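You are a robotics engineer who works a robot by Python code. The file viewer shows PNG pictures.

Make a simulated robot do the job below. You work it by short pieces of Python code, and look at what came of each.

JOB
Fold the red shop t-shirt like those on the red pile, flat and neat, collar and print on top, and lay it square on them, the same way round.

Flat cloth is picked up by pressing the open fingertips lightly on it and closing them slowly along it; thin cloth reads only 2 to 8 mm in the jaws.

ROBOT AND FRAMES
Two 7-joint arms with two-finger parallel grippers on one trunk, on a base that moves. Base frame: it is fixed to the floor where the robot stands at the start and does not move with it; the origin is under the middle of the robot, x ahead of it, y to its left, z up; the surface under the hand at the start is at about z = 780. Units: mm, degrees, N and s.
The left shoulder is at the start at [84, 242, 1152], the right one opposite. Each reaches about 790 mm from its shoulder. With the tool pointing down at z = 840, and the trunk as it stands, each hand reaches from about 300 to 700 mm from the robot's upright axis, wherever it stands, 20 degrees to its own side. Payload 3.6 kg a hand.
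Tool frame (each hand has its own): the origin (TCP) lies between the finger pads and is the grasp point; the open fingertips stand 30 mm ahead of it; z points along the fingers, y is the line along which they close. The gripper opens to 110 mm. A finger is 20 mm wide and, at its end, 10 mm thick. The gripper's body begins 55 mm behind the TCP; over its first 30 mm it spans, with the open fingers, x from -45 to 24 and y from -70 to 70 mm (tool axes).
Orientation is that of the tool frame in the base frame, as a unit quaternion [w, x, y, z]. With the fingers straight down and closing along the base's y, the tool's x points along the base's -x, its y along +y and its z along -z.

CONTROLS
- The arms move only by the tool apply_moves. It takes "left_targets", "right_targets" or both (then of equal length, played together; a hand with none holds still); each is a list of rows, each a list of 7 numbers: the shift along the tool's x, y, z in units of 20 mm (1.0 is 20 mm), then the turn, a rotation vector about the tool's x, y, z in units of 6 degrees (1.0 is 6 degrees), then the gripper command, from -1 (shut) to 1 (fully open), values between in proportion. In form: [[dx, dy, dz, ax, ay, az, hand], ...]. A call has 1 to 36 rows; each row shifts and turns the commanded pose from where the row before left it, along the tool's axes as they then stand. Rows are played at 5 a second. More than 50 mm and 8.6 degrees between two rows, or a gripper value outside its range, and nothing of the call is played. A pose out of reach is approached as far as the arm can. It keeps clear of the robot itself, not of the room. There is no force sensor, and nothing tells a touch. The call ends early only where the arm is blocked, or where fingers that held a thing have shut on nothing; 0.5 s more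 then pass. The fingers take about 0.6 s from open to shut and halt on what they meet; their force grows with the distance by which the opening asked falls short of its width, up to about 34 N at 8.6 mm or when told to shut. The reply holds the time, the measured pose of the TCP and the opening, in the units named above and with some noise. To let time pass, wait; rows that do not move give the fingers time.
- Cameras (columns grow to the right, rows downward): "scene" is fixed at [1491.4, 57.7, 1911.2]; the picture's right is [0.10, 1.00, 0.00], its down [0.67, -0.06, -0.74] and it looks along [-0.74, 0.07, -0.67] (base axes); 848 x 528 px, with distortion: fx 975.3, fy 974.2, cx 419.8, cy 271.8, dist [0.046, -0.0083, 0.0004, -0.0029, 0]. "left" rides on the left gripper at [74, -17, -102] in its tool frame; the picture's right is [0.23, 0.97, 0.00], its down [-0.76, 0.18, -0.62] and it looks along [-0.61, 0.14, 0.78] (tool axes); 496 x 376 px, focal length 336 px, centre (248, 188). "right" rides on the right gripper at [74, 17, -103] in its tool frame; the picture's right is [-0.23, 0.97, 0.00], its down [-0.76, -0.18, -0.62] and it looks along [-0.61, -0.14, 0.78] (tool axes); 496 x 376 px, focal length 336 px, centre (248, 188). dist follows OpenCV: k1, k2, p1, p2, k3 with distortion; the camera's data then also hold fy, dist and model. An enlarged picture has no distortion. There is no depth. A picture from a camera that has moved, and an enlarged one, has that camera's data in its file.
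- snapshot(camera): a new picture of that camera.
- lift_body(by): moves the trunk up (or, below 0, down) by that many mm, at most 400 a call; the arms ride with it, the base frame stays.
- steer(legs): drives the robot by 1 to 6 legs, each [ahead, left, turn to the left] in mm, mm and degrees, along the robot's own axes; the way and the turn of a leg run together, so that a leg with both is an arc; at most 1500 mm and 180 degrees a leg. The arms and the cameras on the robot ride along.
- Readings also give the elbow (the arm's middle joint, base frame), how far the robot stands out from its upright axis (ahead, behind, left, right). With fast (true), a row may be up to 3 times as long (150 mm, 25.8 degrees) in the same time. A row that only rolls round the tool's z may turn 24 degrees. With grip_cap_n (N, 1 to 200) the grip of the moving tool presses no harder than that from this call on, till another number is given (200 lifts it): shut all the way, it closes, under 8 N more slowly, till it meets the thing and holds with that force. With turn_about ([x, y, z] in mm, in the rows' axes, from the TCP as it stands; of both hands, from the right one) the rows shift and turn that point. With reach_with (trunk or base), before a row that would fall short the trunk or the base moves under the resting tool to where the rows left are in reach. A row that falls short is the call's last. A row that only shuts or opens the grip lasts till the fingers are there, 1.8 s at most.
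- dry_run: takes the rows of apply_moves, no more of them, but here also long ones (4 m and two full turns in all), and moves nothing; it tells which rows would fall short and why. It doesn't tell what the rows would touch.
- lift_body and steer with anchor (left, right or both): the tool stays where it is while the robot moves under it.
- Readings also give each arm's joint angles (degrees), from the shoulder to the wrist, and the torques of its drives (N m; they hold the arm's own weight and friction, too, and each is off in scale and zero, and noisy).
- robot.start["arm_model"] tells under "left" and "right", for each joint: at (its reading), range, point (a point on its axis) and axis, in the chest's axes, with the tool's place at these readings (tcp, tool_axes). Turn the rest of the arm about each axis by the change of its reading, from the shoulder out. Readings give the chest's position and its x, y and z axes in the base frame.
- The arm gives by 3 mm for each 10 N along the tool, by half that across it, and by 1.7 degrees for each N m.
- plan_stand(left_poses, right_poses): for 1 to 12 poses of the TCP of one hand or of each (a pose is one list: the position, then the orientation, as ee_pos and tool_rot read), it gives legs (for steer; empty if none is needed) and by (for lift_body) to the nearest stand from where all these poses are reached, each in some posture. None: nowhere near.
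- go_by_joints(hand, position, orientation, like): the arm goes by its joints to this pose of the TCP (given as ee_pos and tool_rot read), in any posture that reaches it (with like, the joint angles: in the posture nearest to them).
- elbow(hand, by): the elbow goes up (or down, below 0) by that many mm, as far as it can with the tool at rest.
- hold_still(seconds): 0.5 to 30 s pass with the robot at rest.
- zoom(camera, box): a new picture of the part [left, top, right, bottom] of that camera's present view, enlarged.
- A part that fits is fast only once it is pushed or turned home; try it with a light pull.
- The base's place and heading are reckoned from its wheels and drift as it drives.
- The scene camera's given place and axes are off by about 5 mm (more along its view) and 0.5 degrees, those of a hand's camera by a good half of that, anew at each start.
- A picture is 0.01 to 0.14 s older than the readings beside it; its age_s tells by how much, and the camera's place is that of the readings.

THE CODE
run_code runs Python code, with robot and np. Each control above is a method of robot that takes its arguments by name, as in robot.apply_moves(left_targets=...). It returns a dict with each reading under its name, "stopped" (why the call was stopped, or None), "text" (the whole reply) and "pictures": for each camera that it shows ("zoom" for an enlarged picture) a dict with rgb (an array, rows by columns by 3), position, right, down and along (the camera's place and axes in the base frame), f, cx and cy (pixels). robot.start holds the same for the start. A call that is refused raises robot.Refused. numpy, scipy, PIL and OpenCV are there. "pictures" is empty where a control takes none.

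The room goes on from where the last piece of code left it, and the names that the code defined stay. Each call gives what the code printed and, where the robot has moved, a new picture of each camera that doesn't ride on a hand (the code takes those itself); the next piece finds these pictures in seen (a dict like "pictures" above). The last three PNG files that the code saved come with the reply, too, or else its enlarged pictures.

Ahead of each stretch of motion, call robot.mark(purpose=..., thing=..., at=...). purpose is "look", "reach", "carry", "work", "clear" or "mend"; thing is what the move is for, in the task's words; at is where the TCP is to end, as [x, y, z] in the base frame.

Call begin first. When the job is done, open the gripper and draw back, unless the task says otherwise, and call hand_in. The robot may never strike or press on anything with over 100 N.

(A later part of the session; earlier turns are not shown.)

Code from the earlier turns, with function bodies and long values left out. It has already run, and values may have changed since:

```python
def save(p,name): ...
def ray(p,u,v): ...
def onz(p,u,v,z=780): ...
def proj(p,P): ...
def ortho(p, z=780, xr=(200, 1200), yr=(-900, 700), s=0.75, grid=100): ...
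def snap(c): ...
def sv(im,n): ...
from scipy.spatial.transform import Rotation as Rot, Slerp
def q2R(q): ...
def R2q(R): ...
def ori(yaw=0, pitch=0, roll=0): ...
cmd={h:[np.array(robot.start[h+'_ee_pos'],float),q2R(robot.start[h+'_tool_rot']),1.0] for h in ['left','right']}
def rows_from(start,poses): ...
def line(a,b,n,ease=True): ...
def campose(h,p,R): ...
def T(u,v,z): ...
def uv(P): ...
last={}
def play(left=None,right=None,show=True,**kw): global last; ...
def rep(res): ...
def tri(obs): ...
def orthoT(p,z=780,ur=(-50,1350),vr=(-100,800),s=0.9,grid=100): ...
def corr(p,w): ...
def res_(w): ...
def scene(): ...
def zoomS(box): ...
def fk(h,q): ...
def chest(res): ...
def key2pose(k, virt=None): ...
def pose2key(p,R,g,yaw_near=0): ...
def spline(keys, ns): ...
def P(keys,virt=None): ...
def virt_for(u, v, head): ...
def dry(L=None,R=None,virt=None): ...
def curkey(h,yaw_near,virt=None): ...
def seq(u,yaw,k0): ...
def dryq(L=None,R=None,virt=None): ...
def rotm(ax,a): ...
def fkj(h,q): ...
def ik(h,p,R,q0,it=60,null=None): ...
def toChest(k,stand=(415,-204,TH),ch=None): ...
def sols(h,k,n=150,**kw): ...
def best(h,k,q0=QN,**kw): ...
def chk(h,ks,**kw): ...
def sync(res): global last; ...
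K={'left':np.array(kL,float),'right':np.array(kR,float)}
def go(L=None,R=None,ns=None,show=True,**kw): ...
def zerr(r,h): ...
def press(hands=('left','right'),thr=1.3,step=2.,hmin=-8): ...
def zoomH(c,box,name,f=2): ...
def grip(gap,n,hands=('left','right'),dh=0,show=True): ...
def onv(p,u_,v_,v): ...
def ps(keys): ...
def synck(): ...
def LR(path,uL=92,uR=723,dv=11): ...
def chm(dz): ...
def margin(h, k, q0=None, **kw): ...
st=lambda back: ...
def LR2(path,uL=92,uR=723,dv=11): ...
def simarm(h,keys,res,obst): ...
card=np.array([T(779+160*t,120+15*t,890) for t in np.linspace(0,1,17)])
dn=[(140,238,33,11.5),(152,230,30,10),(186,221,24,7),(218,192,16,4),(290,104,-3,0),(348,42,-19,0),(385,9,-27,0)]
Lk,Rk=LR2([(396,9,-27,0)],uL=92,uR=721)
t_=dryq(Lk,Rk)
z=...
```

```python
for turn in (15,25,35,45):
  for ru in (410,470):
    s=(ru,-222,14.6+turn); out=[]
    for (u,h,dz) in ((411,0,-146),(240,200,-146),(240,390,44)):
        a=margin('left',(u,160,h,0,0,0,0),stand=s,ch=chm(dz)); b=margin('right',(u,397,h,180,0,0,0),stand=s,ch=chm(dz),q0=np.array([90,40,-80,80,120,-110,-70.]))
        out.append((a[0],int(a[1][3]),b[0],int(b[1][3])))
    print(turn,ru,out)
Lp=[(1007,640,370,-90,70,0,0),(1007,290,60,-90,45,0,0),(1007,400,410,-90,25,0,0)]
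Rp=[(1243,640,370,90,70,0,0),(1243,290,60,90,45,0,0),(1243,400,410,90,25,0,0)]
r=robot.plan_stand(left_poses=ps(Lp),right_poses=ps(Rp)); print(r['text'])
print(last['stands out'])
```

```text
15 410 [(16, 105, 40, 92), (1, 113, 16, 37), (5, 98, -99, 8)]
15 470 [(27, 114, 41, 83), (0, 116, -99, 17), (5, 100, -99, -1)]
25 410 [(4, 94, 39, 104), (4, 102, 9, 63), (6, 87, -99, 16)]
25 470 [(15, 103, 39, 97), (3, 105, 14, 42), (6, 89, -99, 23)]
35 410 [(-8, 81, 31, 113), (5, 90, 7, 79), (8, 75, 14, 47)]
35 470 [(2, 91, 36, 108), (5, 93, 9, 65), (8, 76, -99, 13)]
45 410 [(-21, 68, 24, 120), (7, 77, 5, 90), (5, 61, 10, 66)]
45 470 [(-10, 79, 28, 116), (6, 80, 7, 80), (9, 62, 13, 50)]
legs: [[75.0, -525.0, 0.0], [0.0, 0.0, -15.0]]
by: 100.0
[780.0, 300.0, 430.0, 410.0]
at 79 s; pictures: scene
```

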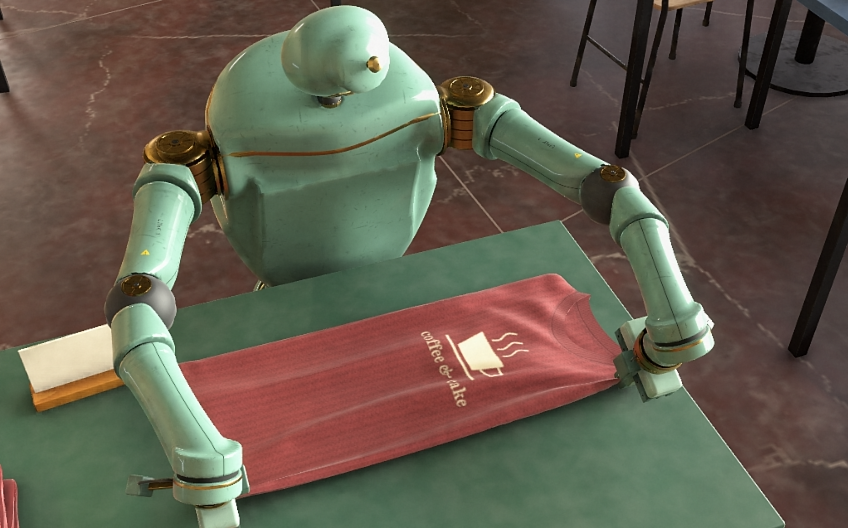

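```python
def chm(dz):
    pit=max(0,10.24-0.0696*dz)
    return (np.array([358*np.sin(np.radians(pit)),0,1155+dz]),Rot.from_euler('y',pit,degrees=True).as_matrix())
QR=np.array([90,40,-80,80,120,-110,-70.]);QL=np.array([90,30,-80,100,120,-110,90.])
def pair(cu,cv,h,ang,tilt=0,half=118.5,gap=0):
    # ang 0: fold line along v (left hand near); ang -90: along u (left hand left)
    d=np.array([-np.sin(np.radians(ang)),np.cos(np.radians(ang))])*half
    return (cu-d[0],cv-d[1],h,ang,tilt,0,gap),(cu+d[0],cv+d[1],h+4,180+ang,tilt,0,gap)
for turn,ru in ((15,410),(22,410),(28,410),(15,340),(5,280),(0,250)):
    s=(ru,-222,14.6+turn); print('turn',turn,'ru',ru)
    for (u,v,h,ang,dz) in ((411,278,0,0,-146),(290,278,150,0,-146),(290,278,420,0,124),(ru-480*np.sin(np.radians(turn)),260,420,-90+turn,124)):
        kl_,kr_=pair(u,v,h,ang)
        a=margin('left',kl_,stand=s,ch=chm(dz),q0=QL); b=margin('right',kr_,stand=s,ch=chm(dz),q0=QR)
        print('   ',a[0],a[1],int(a[2][2]),'|',b[0],b[1],int(b[2][2]))
```

```text
turn 15 ru 410
    16 [ 112.   -7.  -92.  105.  125. -106.  130.] 1012 | 39 [ 105.   34.  -82.   92.  125. -117.  -68.] 981
    12 [ 135.   16.  -84.  115.  152. -111.  120.] 1131 | 18 [ 124.    9.  -83.   62.  146. -131.  -62.] 1080
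    15 [ 111.   14.  -88.   93.  149. -118.  104.] 1382 | -99 [  98.  -10.  -41.   22.   92. -134.  -89.] 1360
    18 [ 106.   21.  -86.   76.  146. -128.   12.] 1354 | 16 [ 110.   24.  -92.   78.  148. -123.    8.] 1371
turn 22 ru 410
    8 [ 111.  -15.  -91.   97.  125. -108.  125.] 1004 | 38 [ 104.   47.  -82.  101.  126. -116.  -65.] 982
    13 [ 133.    7.  -83.  107.  151. -113.  117.] 1125 | 16 [ 126.   23.  -87.   75.  148. -129.  -57.] 1086
    16 [ 109.    5.  -86.   85.  148. -120.   99.] 1376 | -99 [  97.   -5.  -31.   20.   88. -142.  -85.] 1367
    19 [ 105.   18.  -85.   70.  145. -129.   10.] 1351 | 17 [ 109.   23.  -91.   73.  147. -125.    5.] 1367
turn 28 ru 410
    0 [ 110.  -23.  -90.   90.  125. -110.  120.] 999 | 37 [ 103.   58.  -80.  107.  126. -116.  -64.] 983
    13 [ 132.   -1.  -82.  100.  151. -115.  113.] 1120 | 15 [ 129.   34.  -90.   84.  149. -127.  -55.] 1088
    17 [ 108.   -2.  -84.   78.  147. -122.   96.] 1371 | 28 [ 103.   10.  -78.   33.  135. -136.  -78.] 1344
    20 [ 104.   13.  -83.   62.  144. -131.    8.] 1347 | 18 [ 108.   23.  -90.   68.  146. -126.    2.] 1362
turn 15 ru 340
    3 [ 111.  -20.  -91.   92.  125. -108.  130.] 1006 | 39 [ 104.   46.  -81.   99.  125. -117.  -73.] 981
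    13 [ 134.    3.  -83.  106.  151. -111.  125.] 1131 | 16 [ 126.   22.  -87.   77.  148. -128.  -62.] 1087
    16 [ 110.    3.  -86.   86.  148. -119.  109.] 1380 | -99 [ 100.   -7.  -40.   16.   97. -140.  -93.] 1363
    18 [ 106.   21.  -86.   76.  146. -128.   12.] 1354 | 16 [ 110.   24.  -92.   78.  148. -123.    8.] 1371
turn 5 ru 280
    5 [ 112.  -18.  -92.   90.  125. -106.  136.] 1012 | 39 [ 104.   36.  -81.   91.  125. -118.  -81.] 978
    13 [ 136.    5.  -84.  108.  151. -109.  134.] 1139 | 17 [ 125.   14.  -85.   70.  147. -129.  -70.] 1083
    16 [ 111.    4.  -87.   87.  148. -117.  118.] 1385 | -99 [  97.  -10.  -33.   22.   89. -140.  -98.] 1362
    17 [ 107.   24.  -87.   81.  147. -127.   13.] 1357 | 16 [ 111.   25.  -92.   82.  148. -121.   10.] 1375
turn 0 ru 250
    6 [ 113.  -17.  -92.   89.  126. -105.  139.] 1014 | 40 [ 104.   31.  -80.   86.  124. -118.  -86.] 976
    12 [ 137.    6.  -85.  108.  152. -108.  137.] 1143 | 18 [ 124.   10.  -83.   66.  146. -131.  -74.] 1081
    15 [ 112.    5.  -88.   87.  149. -116.  122.] 1387 | -99 [  97.  -11.  -36.   23.   90. -137. -102.] 1360
    17 [ 107.   24.  -87.   82.  147. -126.   14.] 1358 | 16 [ 111.   25.  -93.   83.  148. -121.   10.] 1376
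at 79 s; pictures: none, as the robot has not moved
```

```python
def rotkey(k,deg,c=(410,-221.6)):
    k=np.array(k,float); a=np.radians(deg); d=k[:2]-c
    k[:2]=np.array(c)+[d[0]*np.cos(a)-d[1]*np.sin(a),d[0]*np.sin(a)+d[1]*np.cos(a)]; k[3]+=deg; return k
relL=[(92,397,15,-90,-27,0,24),(92,397,50,-90,-16,0,36)];relR=[(721,408,19,90,-27,0,24),(721,408,54,90,-16,0,36)]
for turn in (12,18,22):
    Ls=[(411,162,90,0,0,0,64),(411,162,5,0,0,0,64),(380,162,70,0,0,0,0),(345,162,170,0,0,0,0)]
    Rs=[(411,397,94,180,0,0,64),(411,397,9,180,0,0,64),(380,397,74,180,0,0,0),(345,397,174,180,0,0,0)]
    print(turn,dryq(relL+[(200,330,100,-70,0,0,50)]+[rotkey(k,-turn) for k in Ls],relR+[(700,395,100,110,0,0,50)]+[rotkey(k,-turn) for k in Rs]))
```

```text
12 every row is in reach
18 every row is in reach
22 every row is in reach
at 79 s; pictures: scene
```

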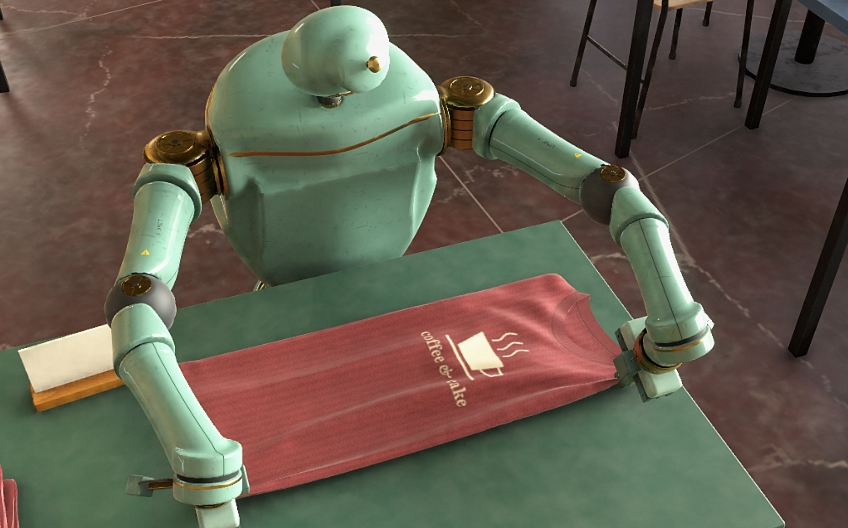

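```python
robot.mark(purpose='clear',thing='red t-shirt, far fold',at=key2pose(relR[-1])[0].tolist())
relL[-1]=(92,395,70,-88,-10,0,44);relR[-1]=(721,406,74,92,-10,0,44)
r=go(relL,relR,[4,5])
save(snap('left'),'L.png');save(snap('right'),'R.png')
sv(orthoT(scene(),z=788,ur=(-50,850),vr=(50,520),s=1.4,grid=50),'oS.png')
```

```text
left pos [507.7 460.2 878.2] uv [ 92.1 400.3 878.2] err [ 0.1 -0.1 -1.3] 0.3 gap 43.4 J [114.6, 42.9, -85.4, 71.9, 146.5, -135.6, -7.1]
right pos [ 671.8 -146.4  882.9] uv [720.4 411.7 882.9] err [ 0.3  0.7 -0.6] 0.2 gap 44.3 J [115.0, 40.0, -85.2, 68.3, 147.1, -136.9, -10.2]
clock 81.8 base [-17.9, 0.3, 14.6] chest [104.5, 28.6, 1010.3] [0.9087, 0.2314, -0.3475]
at 82 s; pictures: scene, L.png, R.png, oS.png
```

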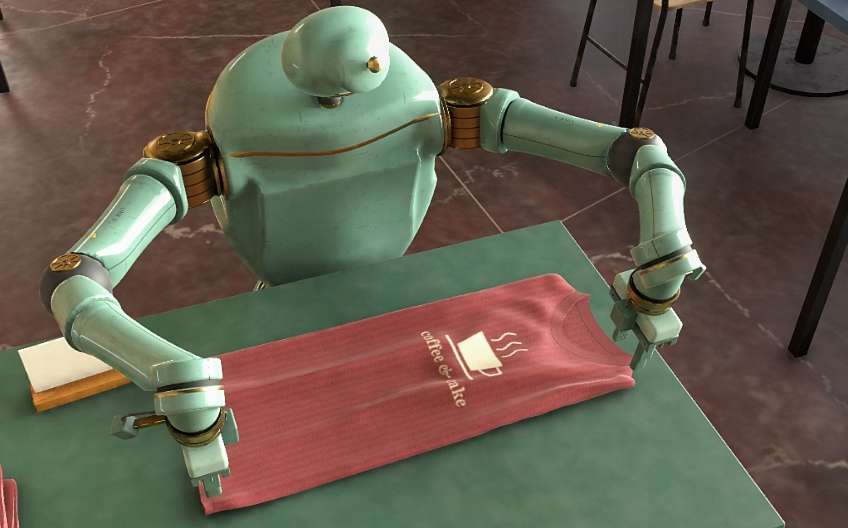

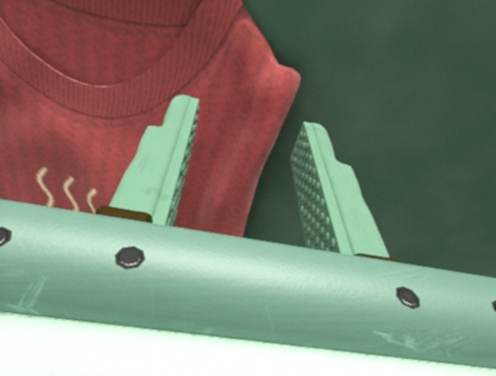

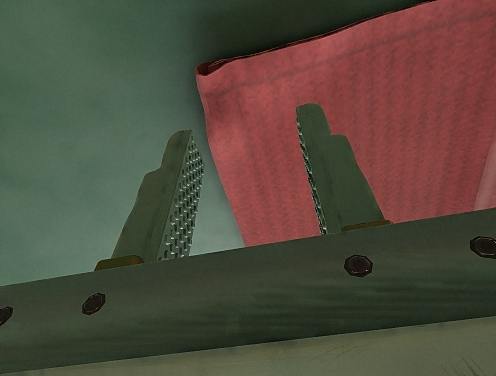

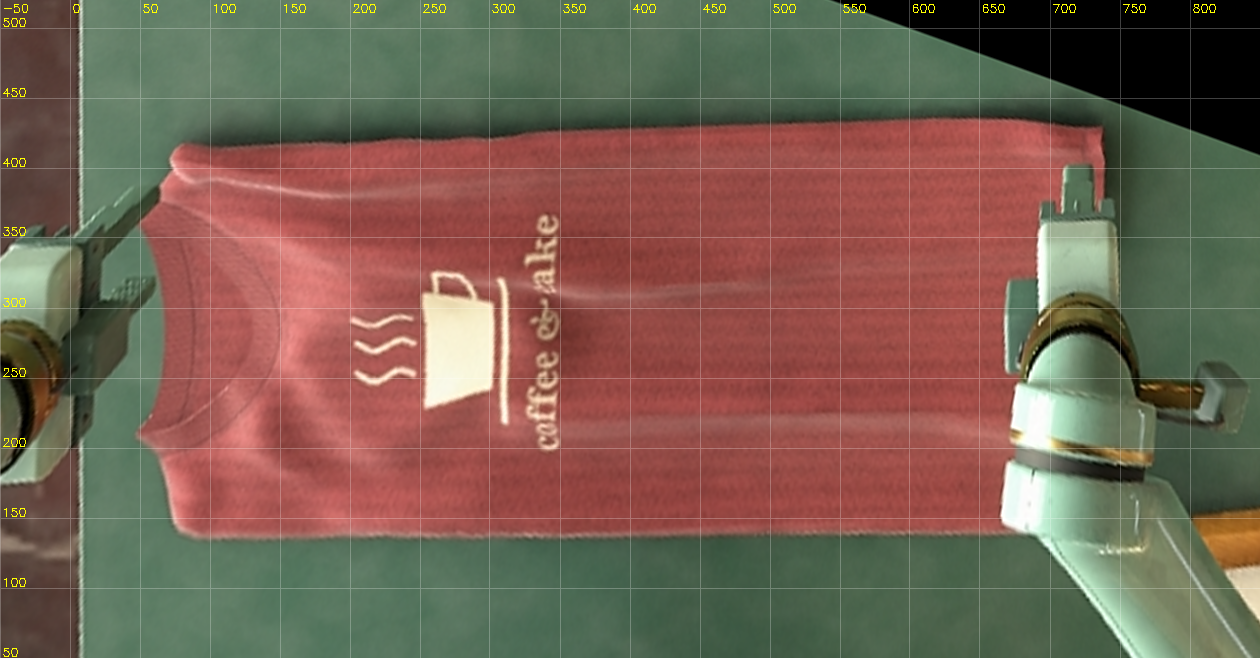

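```python
TURN=18
kLp=(411,162,95,0,0,0,64);kRp=(411,396,99,180,0,0,64)
Lk=[(220,320,110,-68,0,0,54),rotkey(kLp,-TURN)];Rk=[(690,395,112,118,0,0,54),rotkey(kRp,-TURN)]
t_=dryq(Lk,Rk);print(t_)
o=simarm('right',spline([K['right']]+[np.array(k,float) for k in Rk],[6,9]),last,card); print([a[2] for a in o])
if 'every row' in t_:
    robot.mark(purpose='reach',thing='red t-shirt, middle of the long edges',at=key2pose((411,396,8,180,0,0,64))[0].tolist())
    r=go(Lk,Rk,[7,10]); print(uv(r['right_elbow']),uv(r['left_elbow']))
    r=robot.steer(legs=[[0,0,TURN]]); sync(r); synck(); print(r['stopped']); rep(r); print(K)
    L4=snap('left');R4=snap('right');save(L4,'L.png');save(R4,'R.png')
    sv(np.hstack([orthoT(L4,z=788,ur=(200,620),vr=(80,480),s=1.4,grid=50),orthoT(R4,z=788,ur=(200,620),vr=(80,480),s=1.4,grid=50)]),'o.png')
```

```text
every row is in reach
[132, 132, 133, 134, 133, 132, 131, 129, 127, 124, 121, 118, 115, 113, 112]
left pos [365.8 -27.5 903. ] uv [530.5 143.9 903. ] err [ 1.2 -0.8 -2. ] 0.4 gap 64.1 J [143.0, -9.9, -97.8, 99.8, 145.7, -86.8, 110.0]
right pos [598.  -41.4 907.7] uv [600.6 365.7 907.7] err [-0.1  1.2 -1.3] 0.6 gap 62.3 J [109.7, 36.0, -71.9, 93.2, 142.7, -138.3, -51.9]
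clock 85.5 base [-17.9, 0.3, 14.6] chest [104.2, 28.5, 1010.3] [0.9088, 0.2314, -0.3472]
[ 813.99345898  191.57061032 1010.        ] [ 251.97454933  178.08042141 1163.9       ]
None
left pos [354.9  93.  903.1] uv [411.  162.7 903.1] err [0. 0. 0.] 0.0 gap 64.1 J [142.9, -9.8, -97.7, 99.9, 145.6, -86.7, 109.9]
right pos [580.2 151.8 907.8] uv [408.9 395.5 907.8] err [0. 0. 0.] 0.0 gap 62.3 J [109.7, 36.1, -71.8, 93.1, 142.7, -138.2, -52.0]
clock 87.0 base [-16.9, -4.6, 32.4] chest [88.7, 64.4, 1010.1] [0.7915, 0.503, -0.3473]
{'left': array([ 4.11034229e+02,  1.62850920e+02,  9.31005403e+01,  1.50157079e-01,
        3.41325113e-01, -4.17579325e-02,  6.40000000e+01]), 'right': array([ 4.08952089e+02,  3.95680059e+02,  9.78005994e+01,  1.79908964e+02,
        3.26833804e-01, -1.56105441e-01,  6.40000000e+01])}
at 87 s; pictures: scene, L.png, R.png, o.png
```

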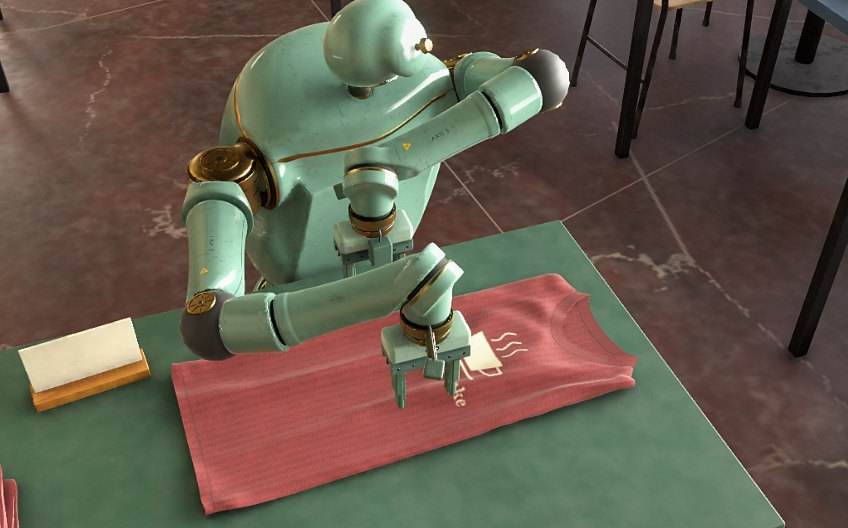

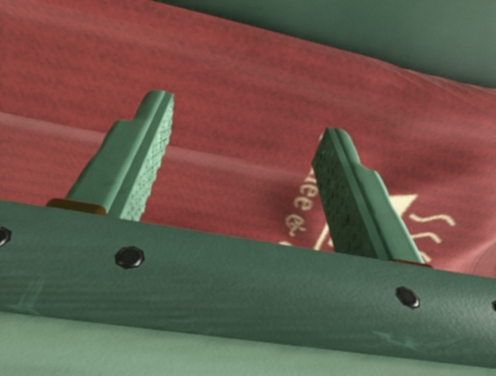

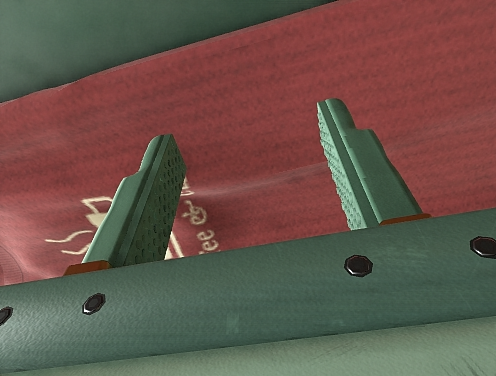

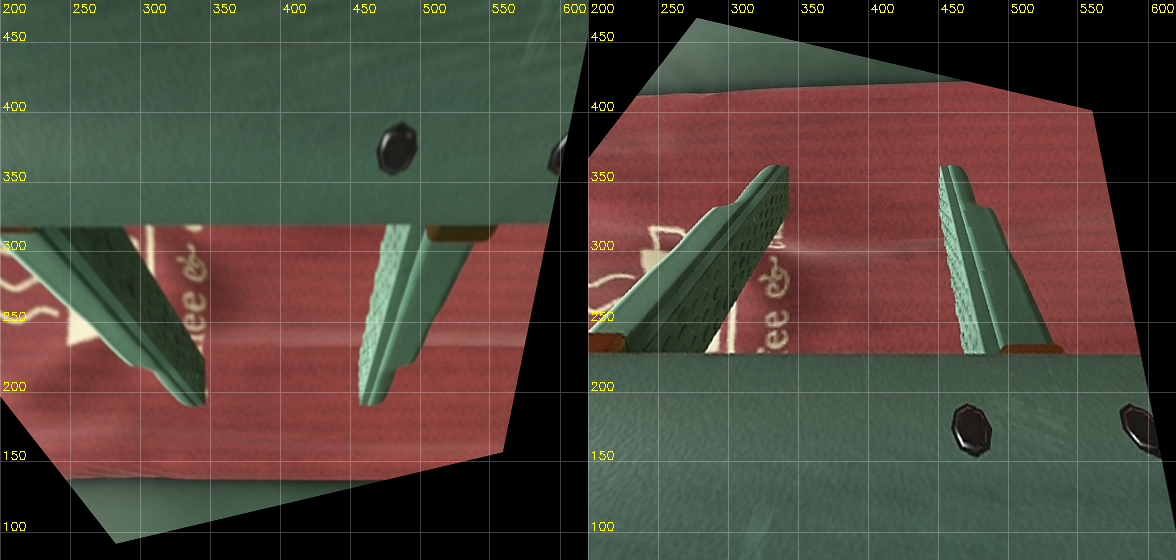

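```python
r=go([(410,162,8,0,0,0,64)],[(406,395,12,180,0,0,64)],[7])
r=press(thr=2.6,step=2.5,hmin=-4); rep(r)
z=zoomH('right',[100,20,400,220],'R.png');z=zoomH('left',[100,20,400,220],'L.png')
```

```text
left pos [353.3  93.4 817.9] uv [410.2 161.2 817.9] err [-0.7 -0.4 -0.1] 0.3 gap 64.1 J [134.6, -12.9, -105.7, 102.7, 131.9, -77.4, 111.4]
right pos [579.1 153.7 822.6] uv [406.8 394.9 822.6] err [ 0.1 -0.8  0.6] 0.3 gap 62.3 J [96.0, 36.0, -68.1, 95.4, 127.6, -131.6, -57.6]
clock 89.2 base [-16.9, -4.5, 32.4] chest [88.6, 64.7, 1010.1] [0.792, 0.5021, -0.3473]
left 5.5 0.2 [14.79, 2.39, 8.12, -2.46] | right 9.5 0.6 [12.11, 0.9, 4.68, 2.58] | 89.8
left 3.0 0.8 [14.49, 1.99, 7.28, -2.0] | right 7.0 1.8 [10.6, 1.23, 3.68, 2.1] | 90.9
left 0.5 2.6 [13.36, 1.34, 6.33, -1.87] | right 4.5 3.9 [10.09, 0.99, 2.69, 1.49] | 91.6
left pos [353.5  93.6 813.1] uv [410.1 161.5 813.1] err [-0.5 -0.2  2.6] 0.4 gap 64.1 J [134.0, -13.3, -106.3, 102.4, 131.2, -77.0, 111.4]
right pos [578.6 154.8 818.4] uv [405.6 394.7 818.4] err [-0.4  0.3  3.9] 0.4 gap 64.4 J [95.0, 35.9, -67.7, 95.6, 126.0, -130.9, -58.2]
clock 91.6 base [-16.9, -4.5, 32.4] chest [87.9, 64.5, 1010.5] [0.7924, 0.5022, -0.3463]
at 92 s; pictures: scene, R.png, L.png
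```

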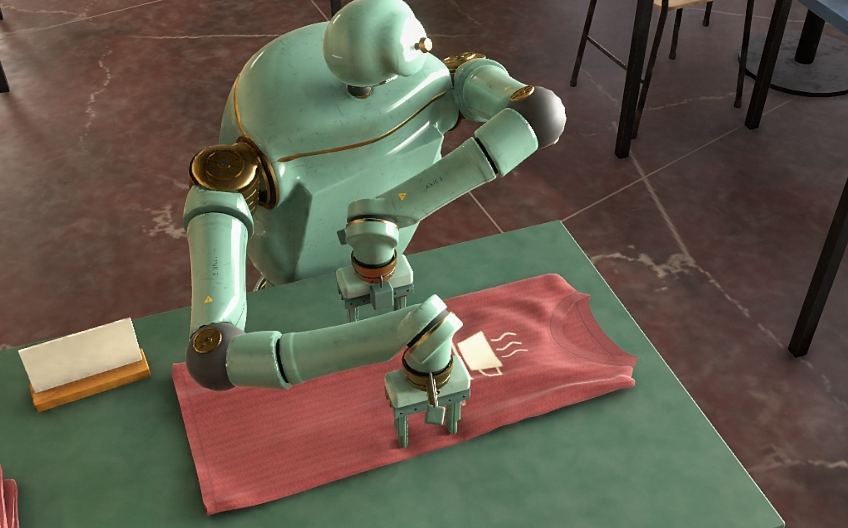

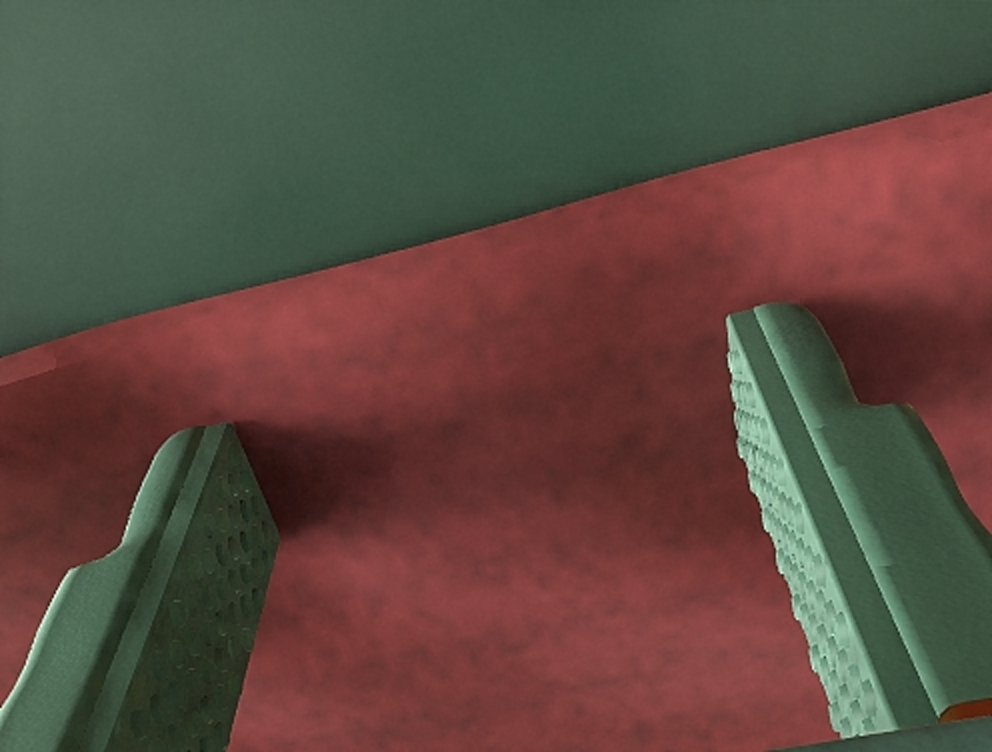

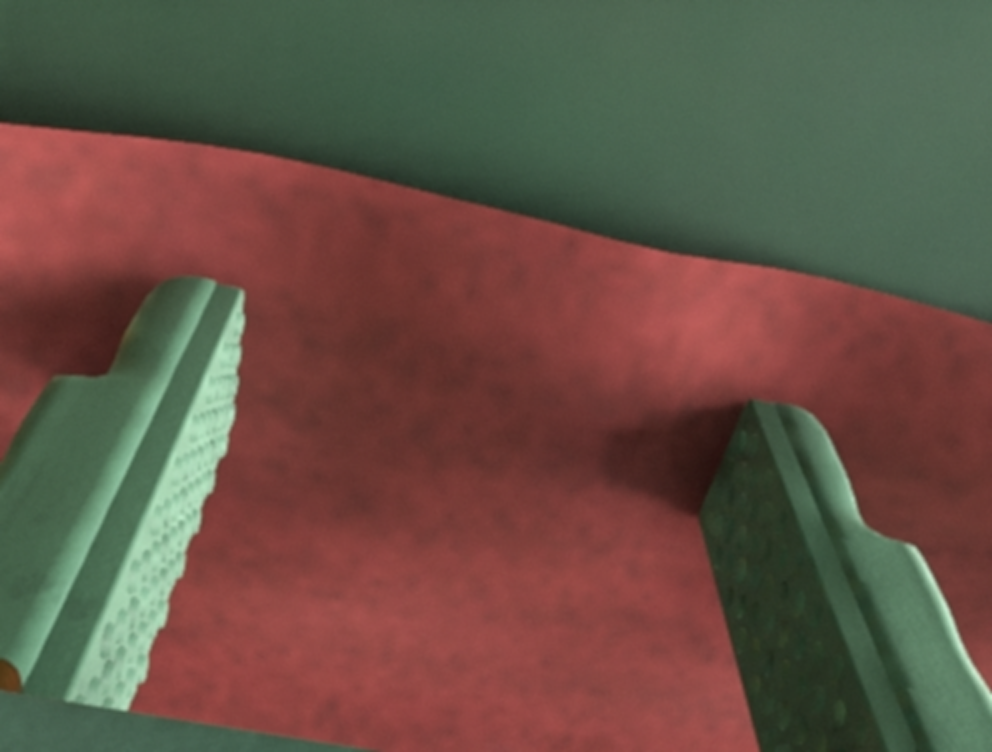

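```python
robot.mark(purpose='work',thing='red t-shirt, pinch the cross fold',at=cmd['right'][0].tolist())
K['left'][2]-=1
r=grip(0,11)
z=zoomH('right',[100,20,400,220],'R.png');z=zoomH('left',[100,20,400,220],'L.png')
```

```text
left pos [353.5  93.4 812.9] uv [410.3 161.4 812.9] err [-0.5 -0.4  3.4] 0.4 gap 7.7 J [133.8, -13.3, -106.3, 102.2, 131.5, -77.2, 111.0]
right pos [578.4 154.5 818.5] uv [405.8 394.4 818.5] err [-0.6  0.   4. ] 0.4 gap 8.5 J [95.0, 36.0, -67.5, 95.7, 126.1, -130.8, -58.6]
clock 100.4 base [-16.9, -4.5, 32.4] chest [87.8, 64.7, 1010.4] [0.7924, 0.5021, -0.3464]
at 100 s; pictures: scene, R.png, L.png
```

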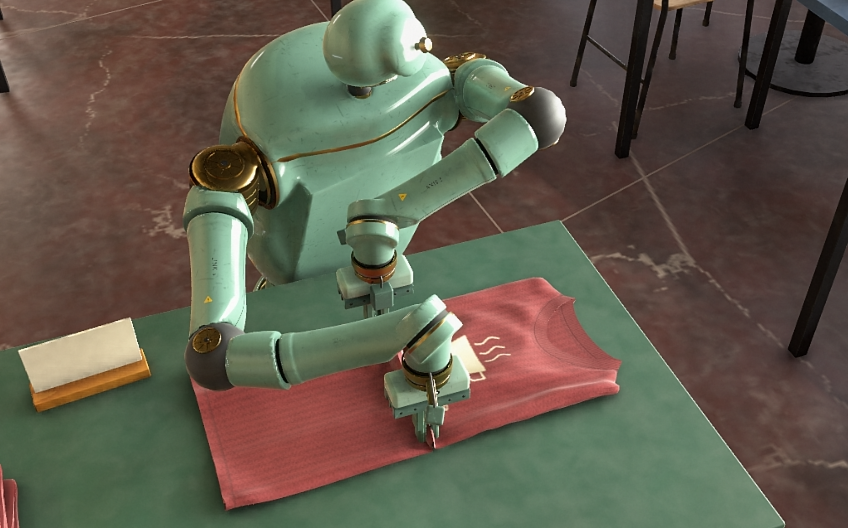

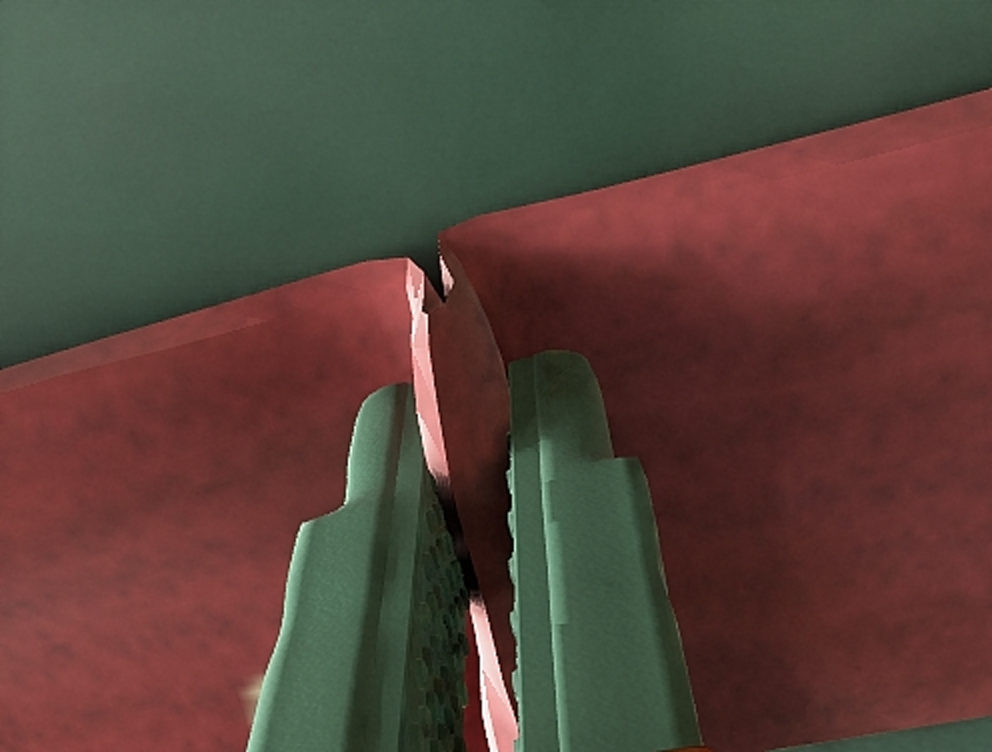

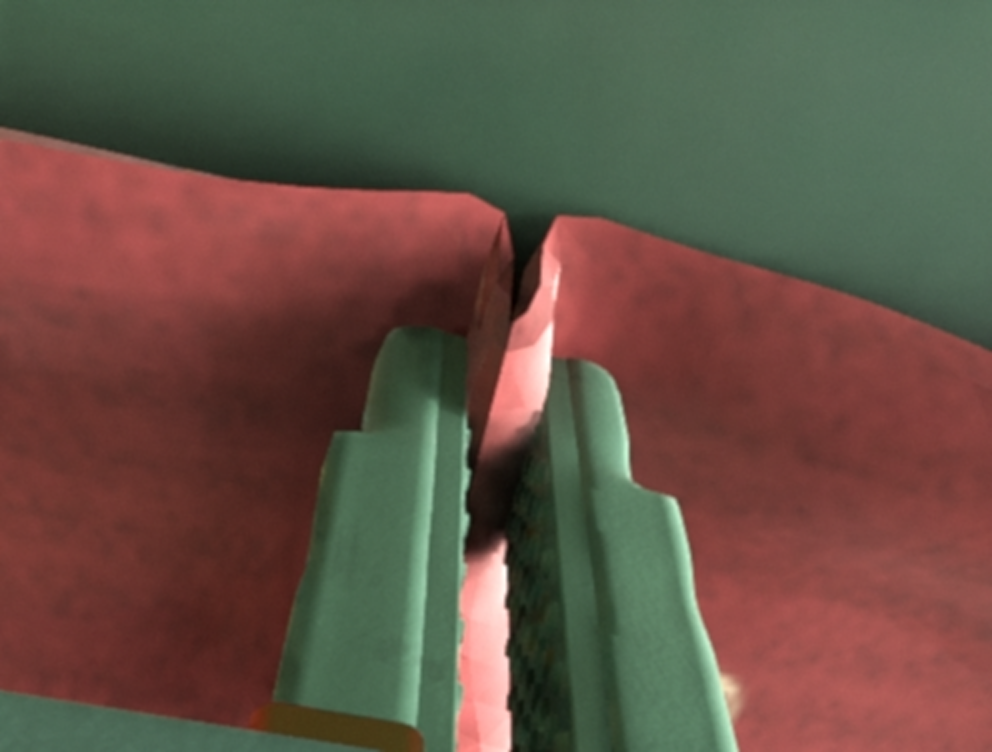

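```python
def stand(res=None):
    x,y,hd=(res or last)['robot x, y, heading']; a=uv([x,y,0]); return (a[0],a[1],hd)
print(stand())
for pu in (0,35,65):
    for h,dz in ((170,-146),(375,59)):
        a=margin('left',(410-pu,160,h,0,0,0,0),stand=stand(),ch=chm(dz),q0=np.array(last['left_joint angles'])); b=margin('right',(406-pu,397,h+4,180,0,0,0),stand=stand(),ch=chm(dz),q0=np.array(last['right_joint angles']))
        print(pu,h,a[0],a[1],'|',b[0],b[1])
Lk=[(398,161,50,0,0,0,0),(370,160.5,170,0,0,0,0)];Rk=[(394,396,54,180,0,0,0),(366,396.5,174,180,0,0,0)]
t_=dryq(Lk,Rk);print(t_)
if 'every row' in t_:
    robot.mark(purpose='work',thing='red t-shirt, lift by its middle to fold it in half',at=key2pose((366,396,380,180,0,0,0))[0].tolist())
    r=go(Lk,Rk,[6,8])
    save(snap('left'),'L.png');save(snap('right'),'R.png')
    z=zoomS([260,250,600,500]);save(z,'z0.png')
```

```text
(np.float64(414.99882513505895), np.float64(-221.67867542125194), 32.4)
0 170 10 [ 137.   -8.  -80.   94.  154. -114.  125.] | 11 [ 132.   34.  -91.   85.  153. -129.  -63.]
0 375 12 [ 119.   -8.  -84.   80.  152. -119.  112.] | 17 [ 111.   20.  -85.   54.  147. -135.  -76.]
35 170 10 [ 137.   -2.  -81.  100.  154. -113.  123.] | 12 [ 130.   28.  -89.   80.  152. -129.  -61.]
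35 375 12 [ 119.   -2.  -86.   85.  152. -117.  110.] | 20 [ 110.   13.  -82.   46.  144. -137.  -76.]
65 170 9 [ 137.    4.  -82.  104.  155. -112.  121.] | 12 [ 129.   22.  -88.   75.  152. -130.  -60.]
65 375 11 [ 120.    3.  -87.   89.  153. -116.  108.] | 24 [ 109.    5.  -77.   35.  140. -139.  -77.]
every row is in reach
left pos [343.  132.1 980. ] uv [370.2 160.7 980. ] err [ 0.2 -0.1  0. ] 0.2 gap 7.6 J [147.8, -0.8, -91.4, 100.1, 157.3, -99.1, 109.9]
right pos [570.2 194.2 984.1] uv [365.3 396.1 984.1] err [-0.5  0.6  0.1] 0.2 gap 8.3 J [124.1, 27.0, -79.1, 80.2, 153.5, -139.6, -51.8]
clock 103.6 base [-16.9, -4.5, 32.4] chest [89.1, 65.0, 1009.7] [0.7917, 0.5018, -0.3485]
at 104 s; pictures: scene, L.png, R.png, z0.png
```

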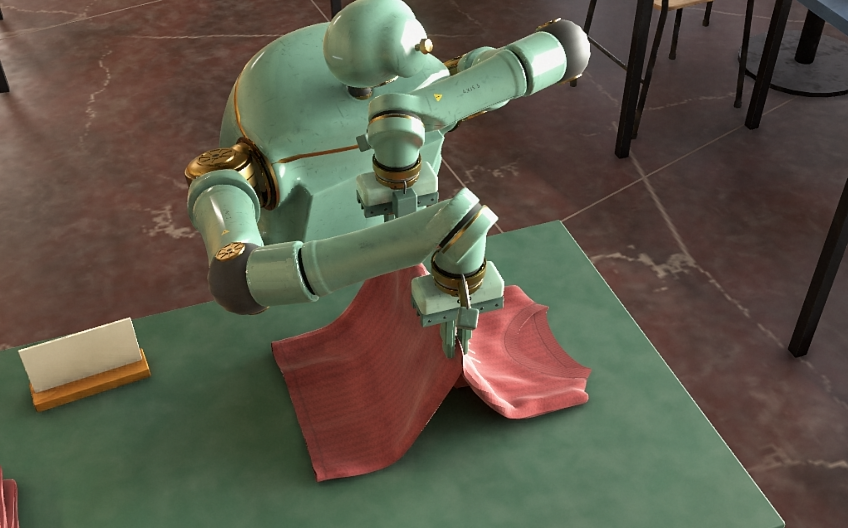

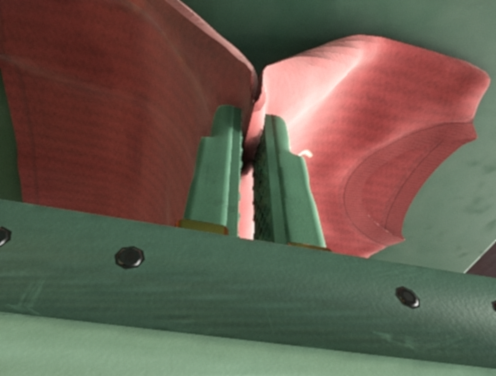

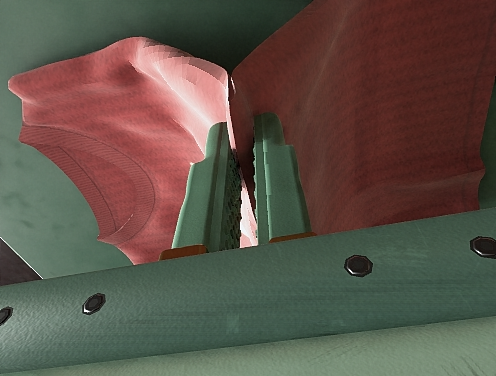

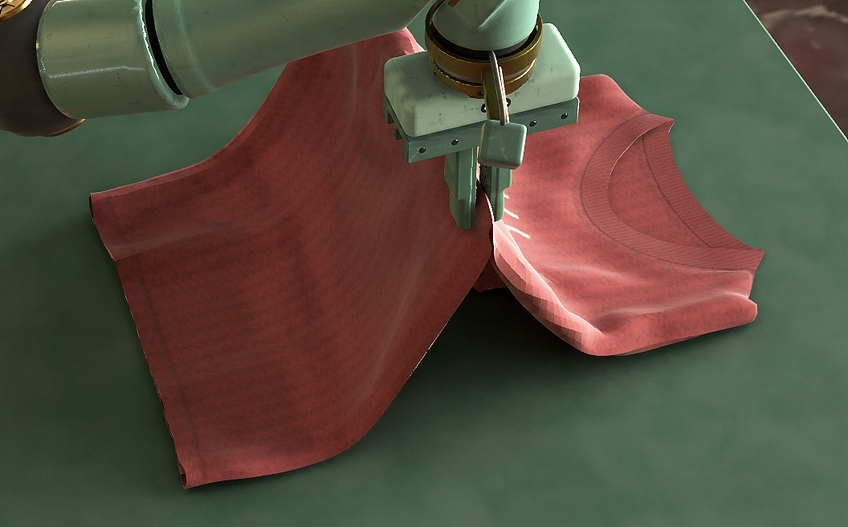

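```python
r=robot.lift_body(by=220); sync(r); synck(); print(r['stopped']); rep(r); print(K)
save(snap('left'),'L.png');save(snap('right'),'R.png')
z=zoomS([300,130,620,450]);save(z,'z0.png')
```

```text
None
left pos [ 344.2  132.3 1199.1] uv [ 370.3  161.9 1199.1] err [0. 0. 0.] 0.0 gap 7.6 J [132.0, -1.8, -99.6, 86.4, 157.0, -100.2, 95.4]
right pos [ 571.4  194.2 1202.8] uv [ 365.6  397.3 1202.8] err [0. 0. 0.] 0.0 gap 8.3 J [108.5, 12.8, -77.5, 47.3, 142.7, -140.5, -71.7]
clock 107.4 base [-16.9, -4.5, 32.4] chest [17.8, 19.6, 1230.7] [0.8393, 0.532, -0.1121]
{'left': array([ 3.70245018e+02,  1.61995076e+02,  3.89100300e+02, -9.16613922e-02,
        2.41470222e-01,  8.53632433e-02,  0.00000000e+00]), 'right': array([ 3.65730460e+02,  3.97347910e+02,  3.92800300e+02,  1.79795001e+02,
        8.51347079e-02, -2.41583860e-01,  0.00000000e+00])}
at 108 s; pictures: scene, L.png, R.png, z0.png
```

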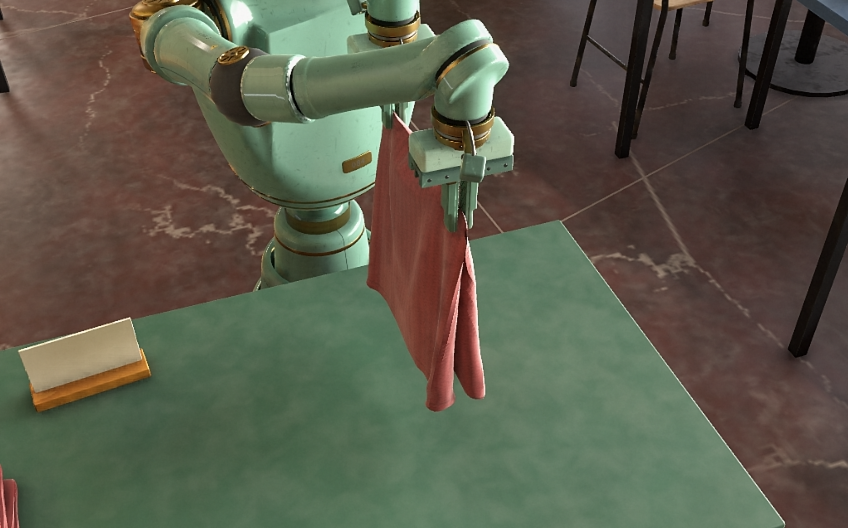

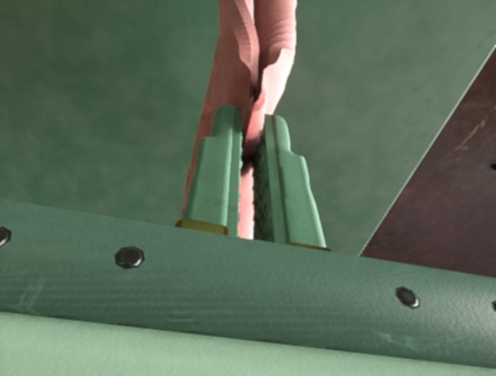

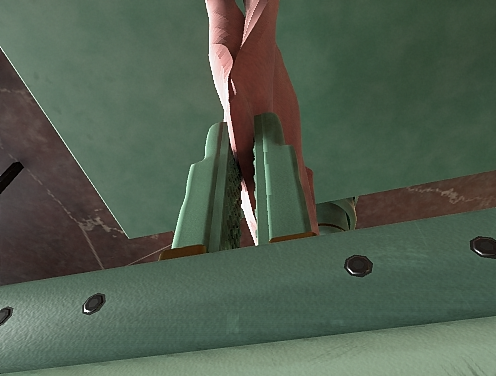

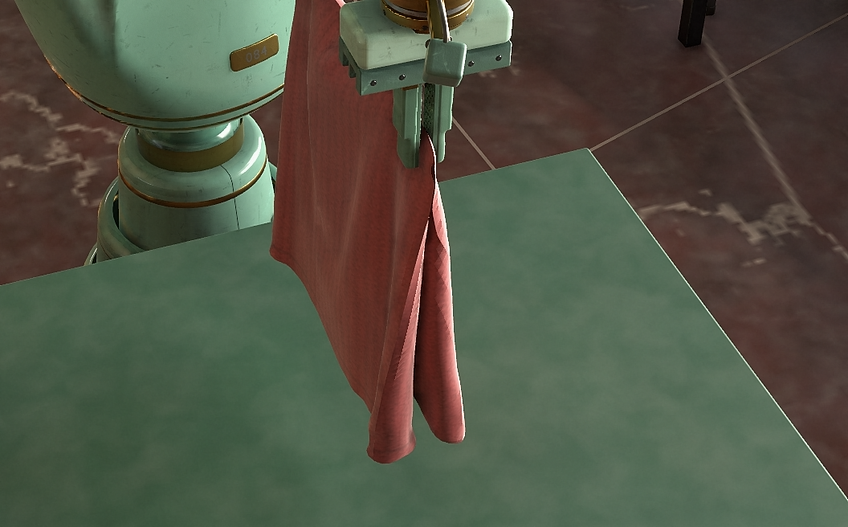

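```python
print('sep',np.linalg.norm(K['left'][:2]-K['right'][:2]))
HALF=117.8
def lay(cu,v,h,t): return (cu-HALF,v,h,-90,t,0,0),(cu+HALF,v,h+4,90,t,0,0)
for s in ((1125,-200,14.1),(1060,-195,9),(1040,-185,7),(1000,-185,4),(1060,-170,9)):
  for dz in (75,0):
    out=[]
    for v,h,t in ((330,415,10),(640,400,60),(640,335,60),(450,200,45),(294,58,45)):
        kl_,kr_=lay(1125,v,h,t)
        a=margin('left',kl_,stand=s,ch=chm(dz)); b=margin('right',kr_,stand=s,ch=chm(dz))
        out.append((a[0],int(a[1][3]),b[0],int(b[1][3])))
    print(s,dz,out,'elbowL z',a[2][2])
r=robot.plan_stand(left_poses=ps([lay(1125,*a)[0] for a in ((640,400,60),(640,335,60),(294,58,45))]),right_poses=ps([lay(1125,*a)[1] for a in ((640,400,60),(640,335,60),(294,58,45))])); print(r['text'])
print(last['stands out'])
```

```text
sep 235.39612946175603
(1125, -200, 14.1) 75 [(23, 81, 23, 81), (-99, 2, -99, 2), (-99, 2, -99, 2), (50, 89, 50, 89), (34, 110, 33, 111)] elbowL z 1053.0
(1125, -200, 14.1) 0 [(9, 79, 9, 78), (24, 28, 23, 26), (29, 39, 29, 39), (44, 100, 44, 100), (18, 126, 18, 126)] elbowL z 1010.0
(1060, -195, 9) 75 [(22, 83, 23, 80), (-99, 11, -99, 2), (17, 19, -99, 2), (48, 90, 52, 88), (35, 109, 33, 111)] elbowL z 1047.0
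(1060, -195, 9) 0 [(8, 80, 9, 77), (27, 38, -99, 11), (31, 46, 26, 32), (43, 101, 45, 99), (20, 124, 17, 127)] elbowL z 1008.0
(1040, -185, 7) 75 [(21, 85, 23, 81), (25, 32, -99, 2), (27, 35, -99, 2), (48, 93, 52, 89), (34, 110, 32, 112)] elbowL z 1044.0
(1040, -185, 7) 0 [(7, 83, 9, 78), (31, 46, 17, 19), (34, 53, 27, 35), (40, 104, 44, 100), (19, 125, 16, 128)] elbowL z 1009.0
(1000, -185, 4) 75 [(21, 83, 24, 77), (24, 30, -99, 2), (25, 33, -99, 2), (45, 91, 53, 85), (37, 107, 34, 110)] elbowL z 1044.0
(1000, -185, 4) 0 [(7, 81, 10, 75), (30, 45, -99, 6), (33, 52, 19, 21), (42, 102, 47, 97), (22, 122, 18, 126)] elbowL z 1019.0
(1060, -170, 9) 75 [(21, 89, 22, 87), (29, 42, 24, 26), (31, 45, 26, 31), (47, 97, 49, 95), (31, 113, 28, 116)] elbowL z 1041.0
(1060, -170, 9) 0 [(7, 86, 8, 84), (33, 53, 31, 43), (36, 59, 34, 50), (37, 107, 38, 106), (16, 128, 12, 132)] elbowL z 1004.0
legs: [[-75.0, -525.0, 0.0], [0.0, 0.0, -30.0]]
by: -100.0
[690.0, 320.0, 300.0, 360.0]
at 109 s; pictures: scene
```

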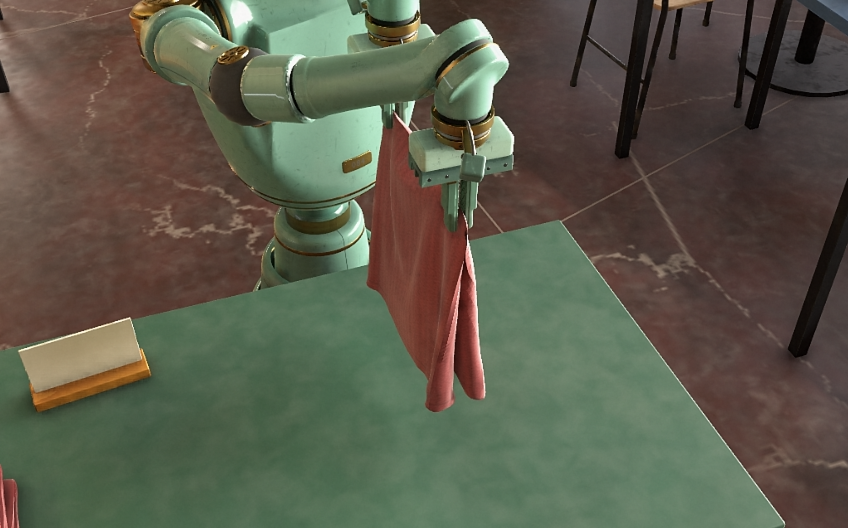

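```python
def stand_of(r):
    if r.get('legs') is None: return None
    x,y,hd=last['robot x, y, heading']; p=np.array([x,y,0.])
    for a,l,t in r['legs']:
        p=p+Rot.from_euler('z',hd,degrees=True).apply([a,l,0]); hd+=t
    return uv(p)[:2].round().tolist(),round(hd,1),r['by']
for cu,v in ((500,760),(500,900),(1125,660),(1125,720),(1200,640),(1260,640),(1320,640),(1400,600)):
    ks=[lay(cu,v,400,60),lay(cu,v,335,60),lay(cu,v-340,58,45)]
    r=robot.plan_stand(left_poses=ps([k[0] for k in ks]),right_poses=ps([k[1] for k in ks])); print(cu,v,stand_of(r))
```

```text
500 760 None
500 900 None
1125 660 None
1125 720 None
1200 640 None
1260 640 None
1320 640 ([1601.0, 13.0], 32.4, 100.0)
1400 600 ([1601.0, 13.0], 32.4, 200.0)
at 109 s; pictures: scene
```

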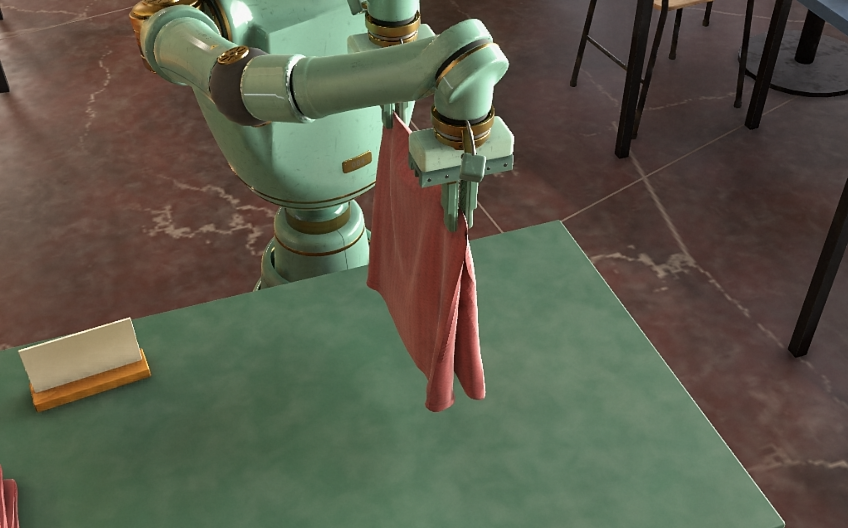

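```python
for cu,v in ((1125,620),(1160,620),(1200,620),(1240,620),(1200,590),(1260,590),(1320,590),(1260,560),(1340,560),(1400,540),(1050,650),(950,660)):
    ks=[lay(cu,v,400,60),lay(cu,v,335,60),lay(cu,v-340,58,45)]
    r=robot.plan_stand(left_poses=ps([k[0] for k in ks]),right_poses=ps([k[1] for k in ks])); print(cu,v,stand_of(r))
```

```text
1125 620 ([937.0, -128.0], 2.4, 0.0)
1160 620 ([937.0, -128.0], 2.4, -100.0)
1200 620 None
1240 620 None
1200 590 ([937.0, -128.0], 2.4, -100.0)
1260 590 ([1554.0, -82.0], 32.4, 0.0)
1320 590 ([1554.0, -82.0], 32.4, 100.0)
1260 560 ([1032.0, -176.0], 2.4, -100.0)
1340 560 ([1554.0, -82.0], 32.4, 100.0)
1400 540 ([1625.0, -59.0], 32.4, 100.0)
1050 650 ([937.0, -128.0], 2.4, -100.0)
950 660 ([937.0, -128.0], 17.4, -100.0)
at 109 s; pictures: scene
```

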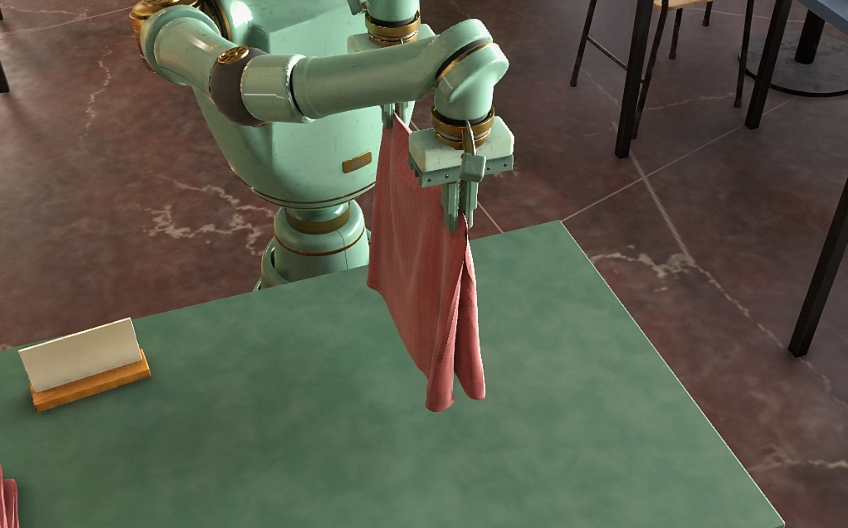

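```python
for s in ((1000,-155,2),(1000,-155,6),(1000,-155,10),(985,-150,4),(1015,-165,6)):
  for dz in (75,):
    out=[]
    for v,h,t in ((400,415,20),(635,405,60),(635,405,70),(635,335,60),(450,200,50),(294,58,45)):
        kl_,kr_=lay(1125,v,h,t)
        a=margin('left',kl_,stand=s,ch=chm(dz)); b=margin('right',kr_,stand=s,ch=chm(dz))
        out.append((a[0],int(a[1][3]),b[0],int(b[1][3])))
    print(s,dz,out,'elbowL',uv(T(s[0],s[1],0)+Rot.from_euler('z',s[2],degrees=True).apply(a[2])).round())
S=scene()
for q,v in (((437,411),415),((478,399),415),((368,285),140)): print(onv(S,*q,v).round())
```

```text
(1000, -155, 2) 75 [(35, 86, 41, 75), (37, 57, -99, 11), (40, 65, 28, 39), (38, 59, 19, 21), (42, 102, 49, 95), (32, 112, 30, 114)] elbowL [ 725.  187. 1036.]
(1000, -155, 6) 75 [(36, 81, 39, 80), (29, 48, 31, 37), (33, 57, 37, 50), (30, 50, 33, 40), (44, 98, 45, 99), (35, 109, 26, 118)] elbowL [ 722.  171. 1034.]
(1000, -155, 10) 75 [(34, 76, 38, 85), (19, 36, 41, 49), (25, 48, 45, 59), (21, 39, 42, 51), (39, 93, 40, 104), (38, 106, 23, 121)] elbowL [ 720.  154. 1033.]
(985, -150, 4) 75 [(35, 83, 40, 79), (31, 52, 29, 33), (34, 60, 36, 48), (32, 54, 31, 37), (44, 99, 46, 98), (35, 109, 27, 117)] elbowL [ 725.  186. 1034.]
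(1015, -165, 6) 75 [(37, 81, 40, 77), (30, 46, 24, 26), (34, 56, 33, 44), (31, 48, 27, 31), (46, 98, 47, 97), (34, 110, 28, 116)] elbowL [ 722.  160. 1038.]
[400. 415.  73.]
[337. 415.  74.]
[416. 140.  82.]
at 109 s; pictures: none, as the robot has not moved
```

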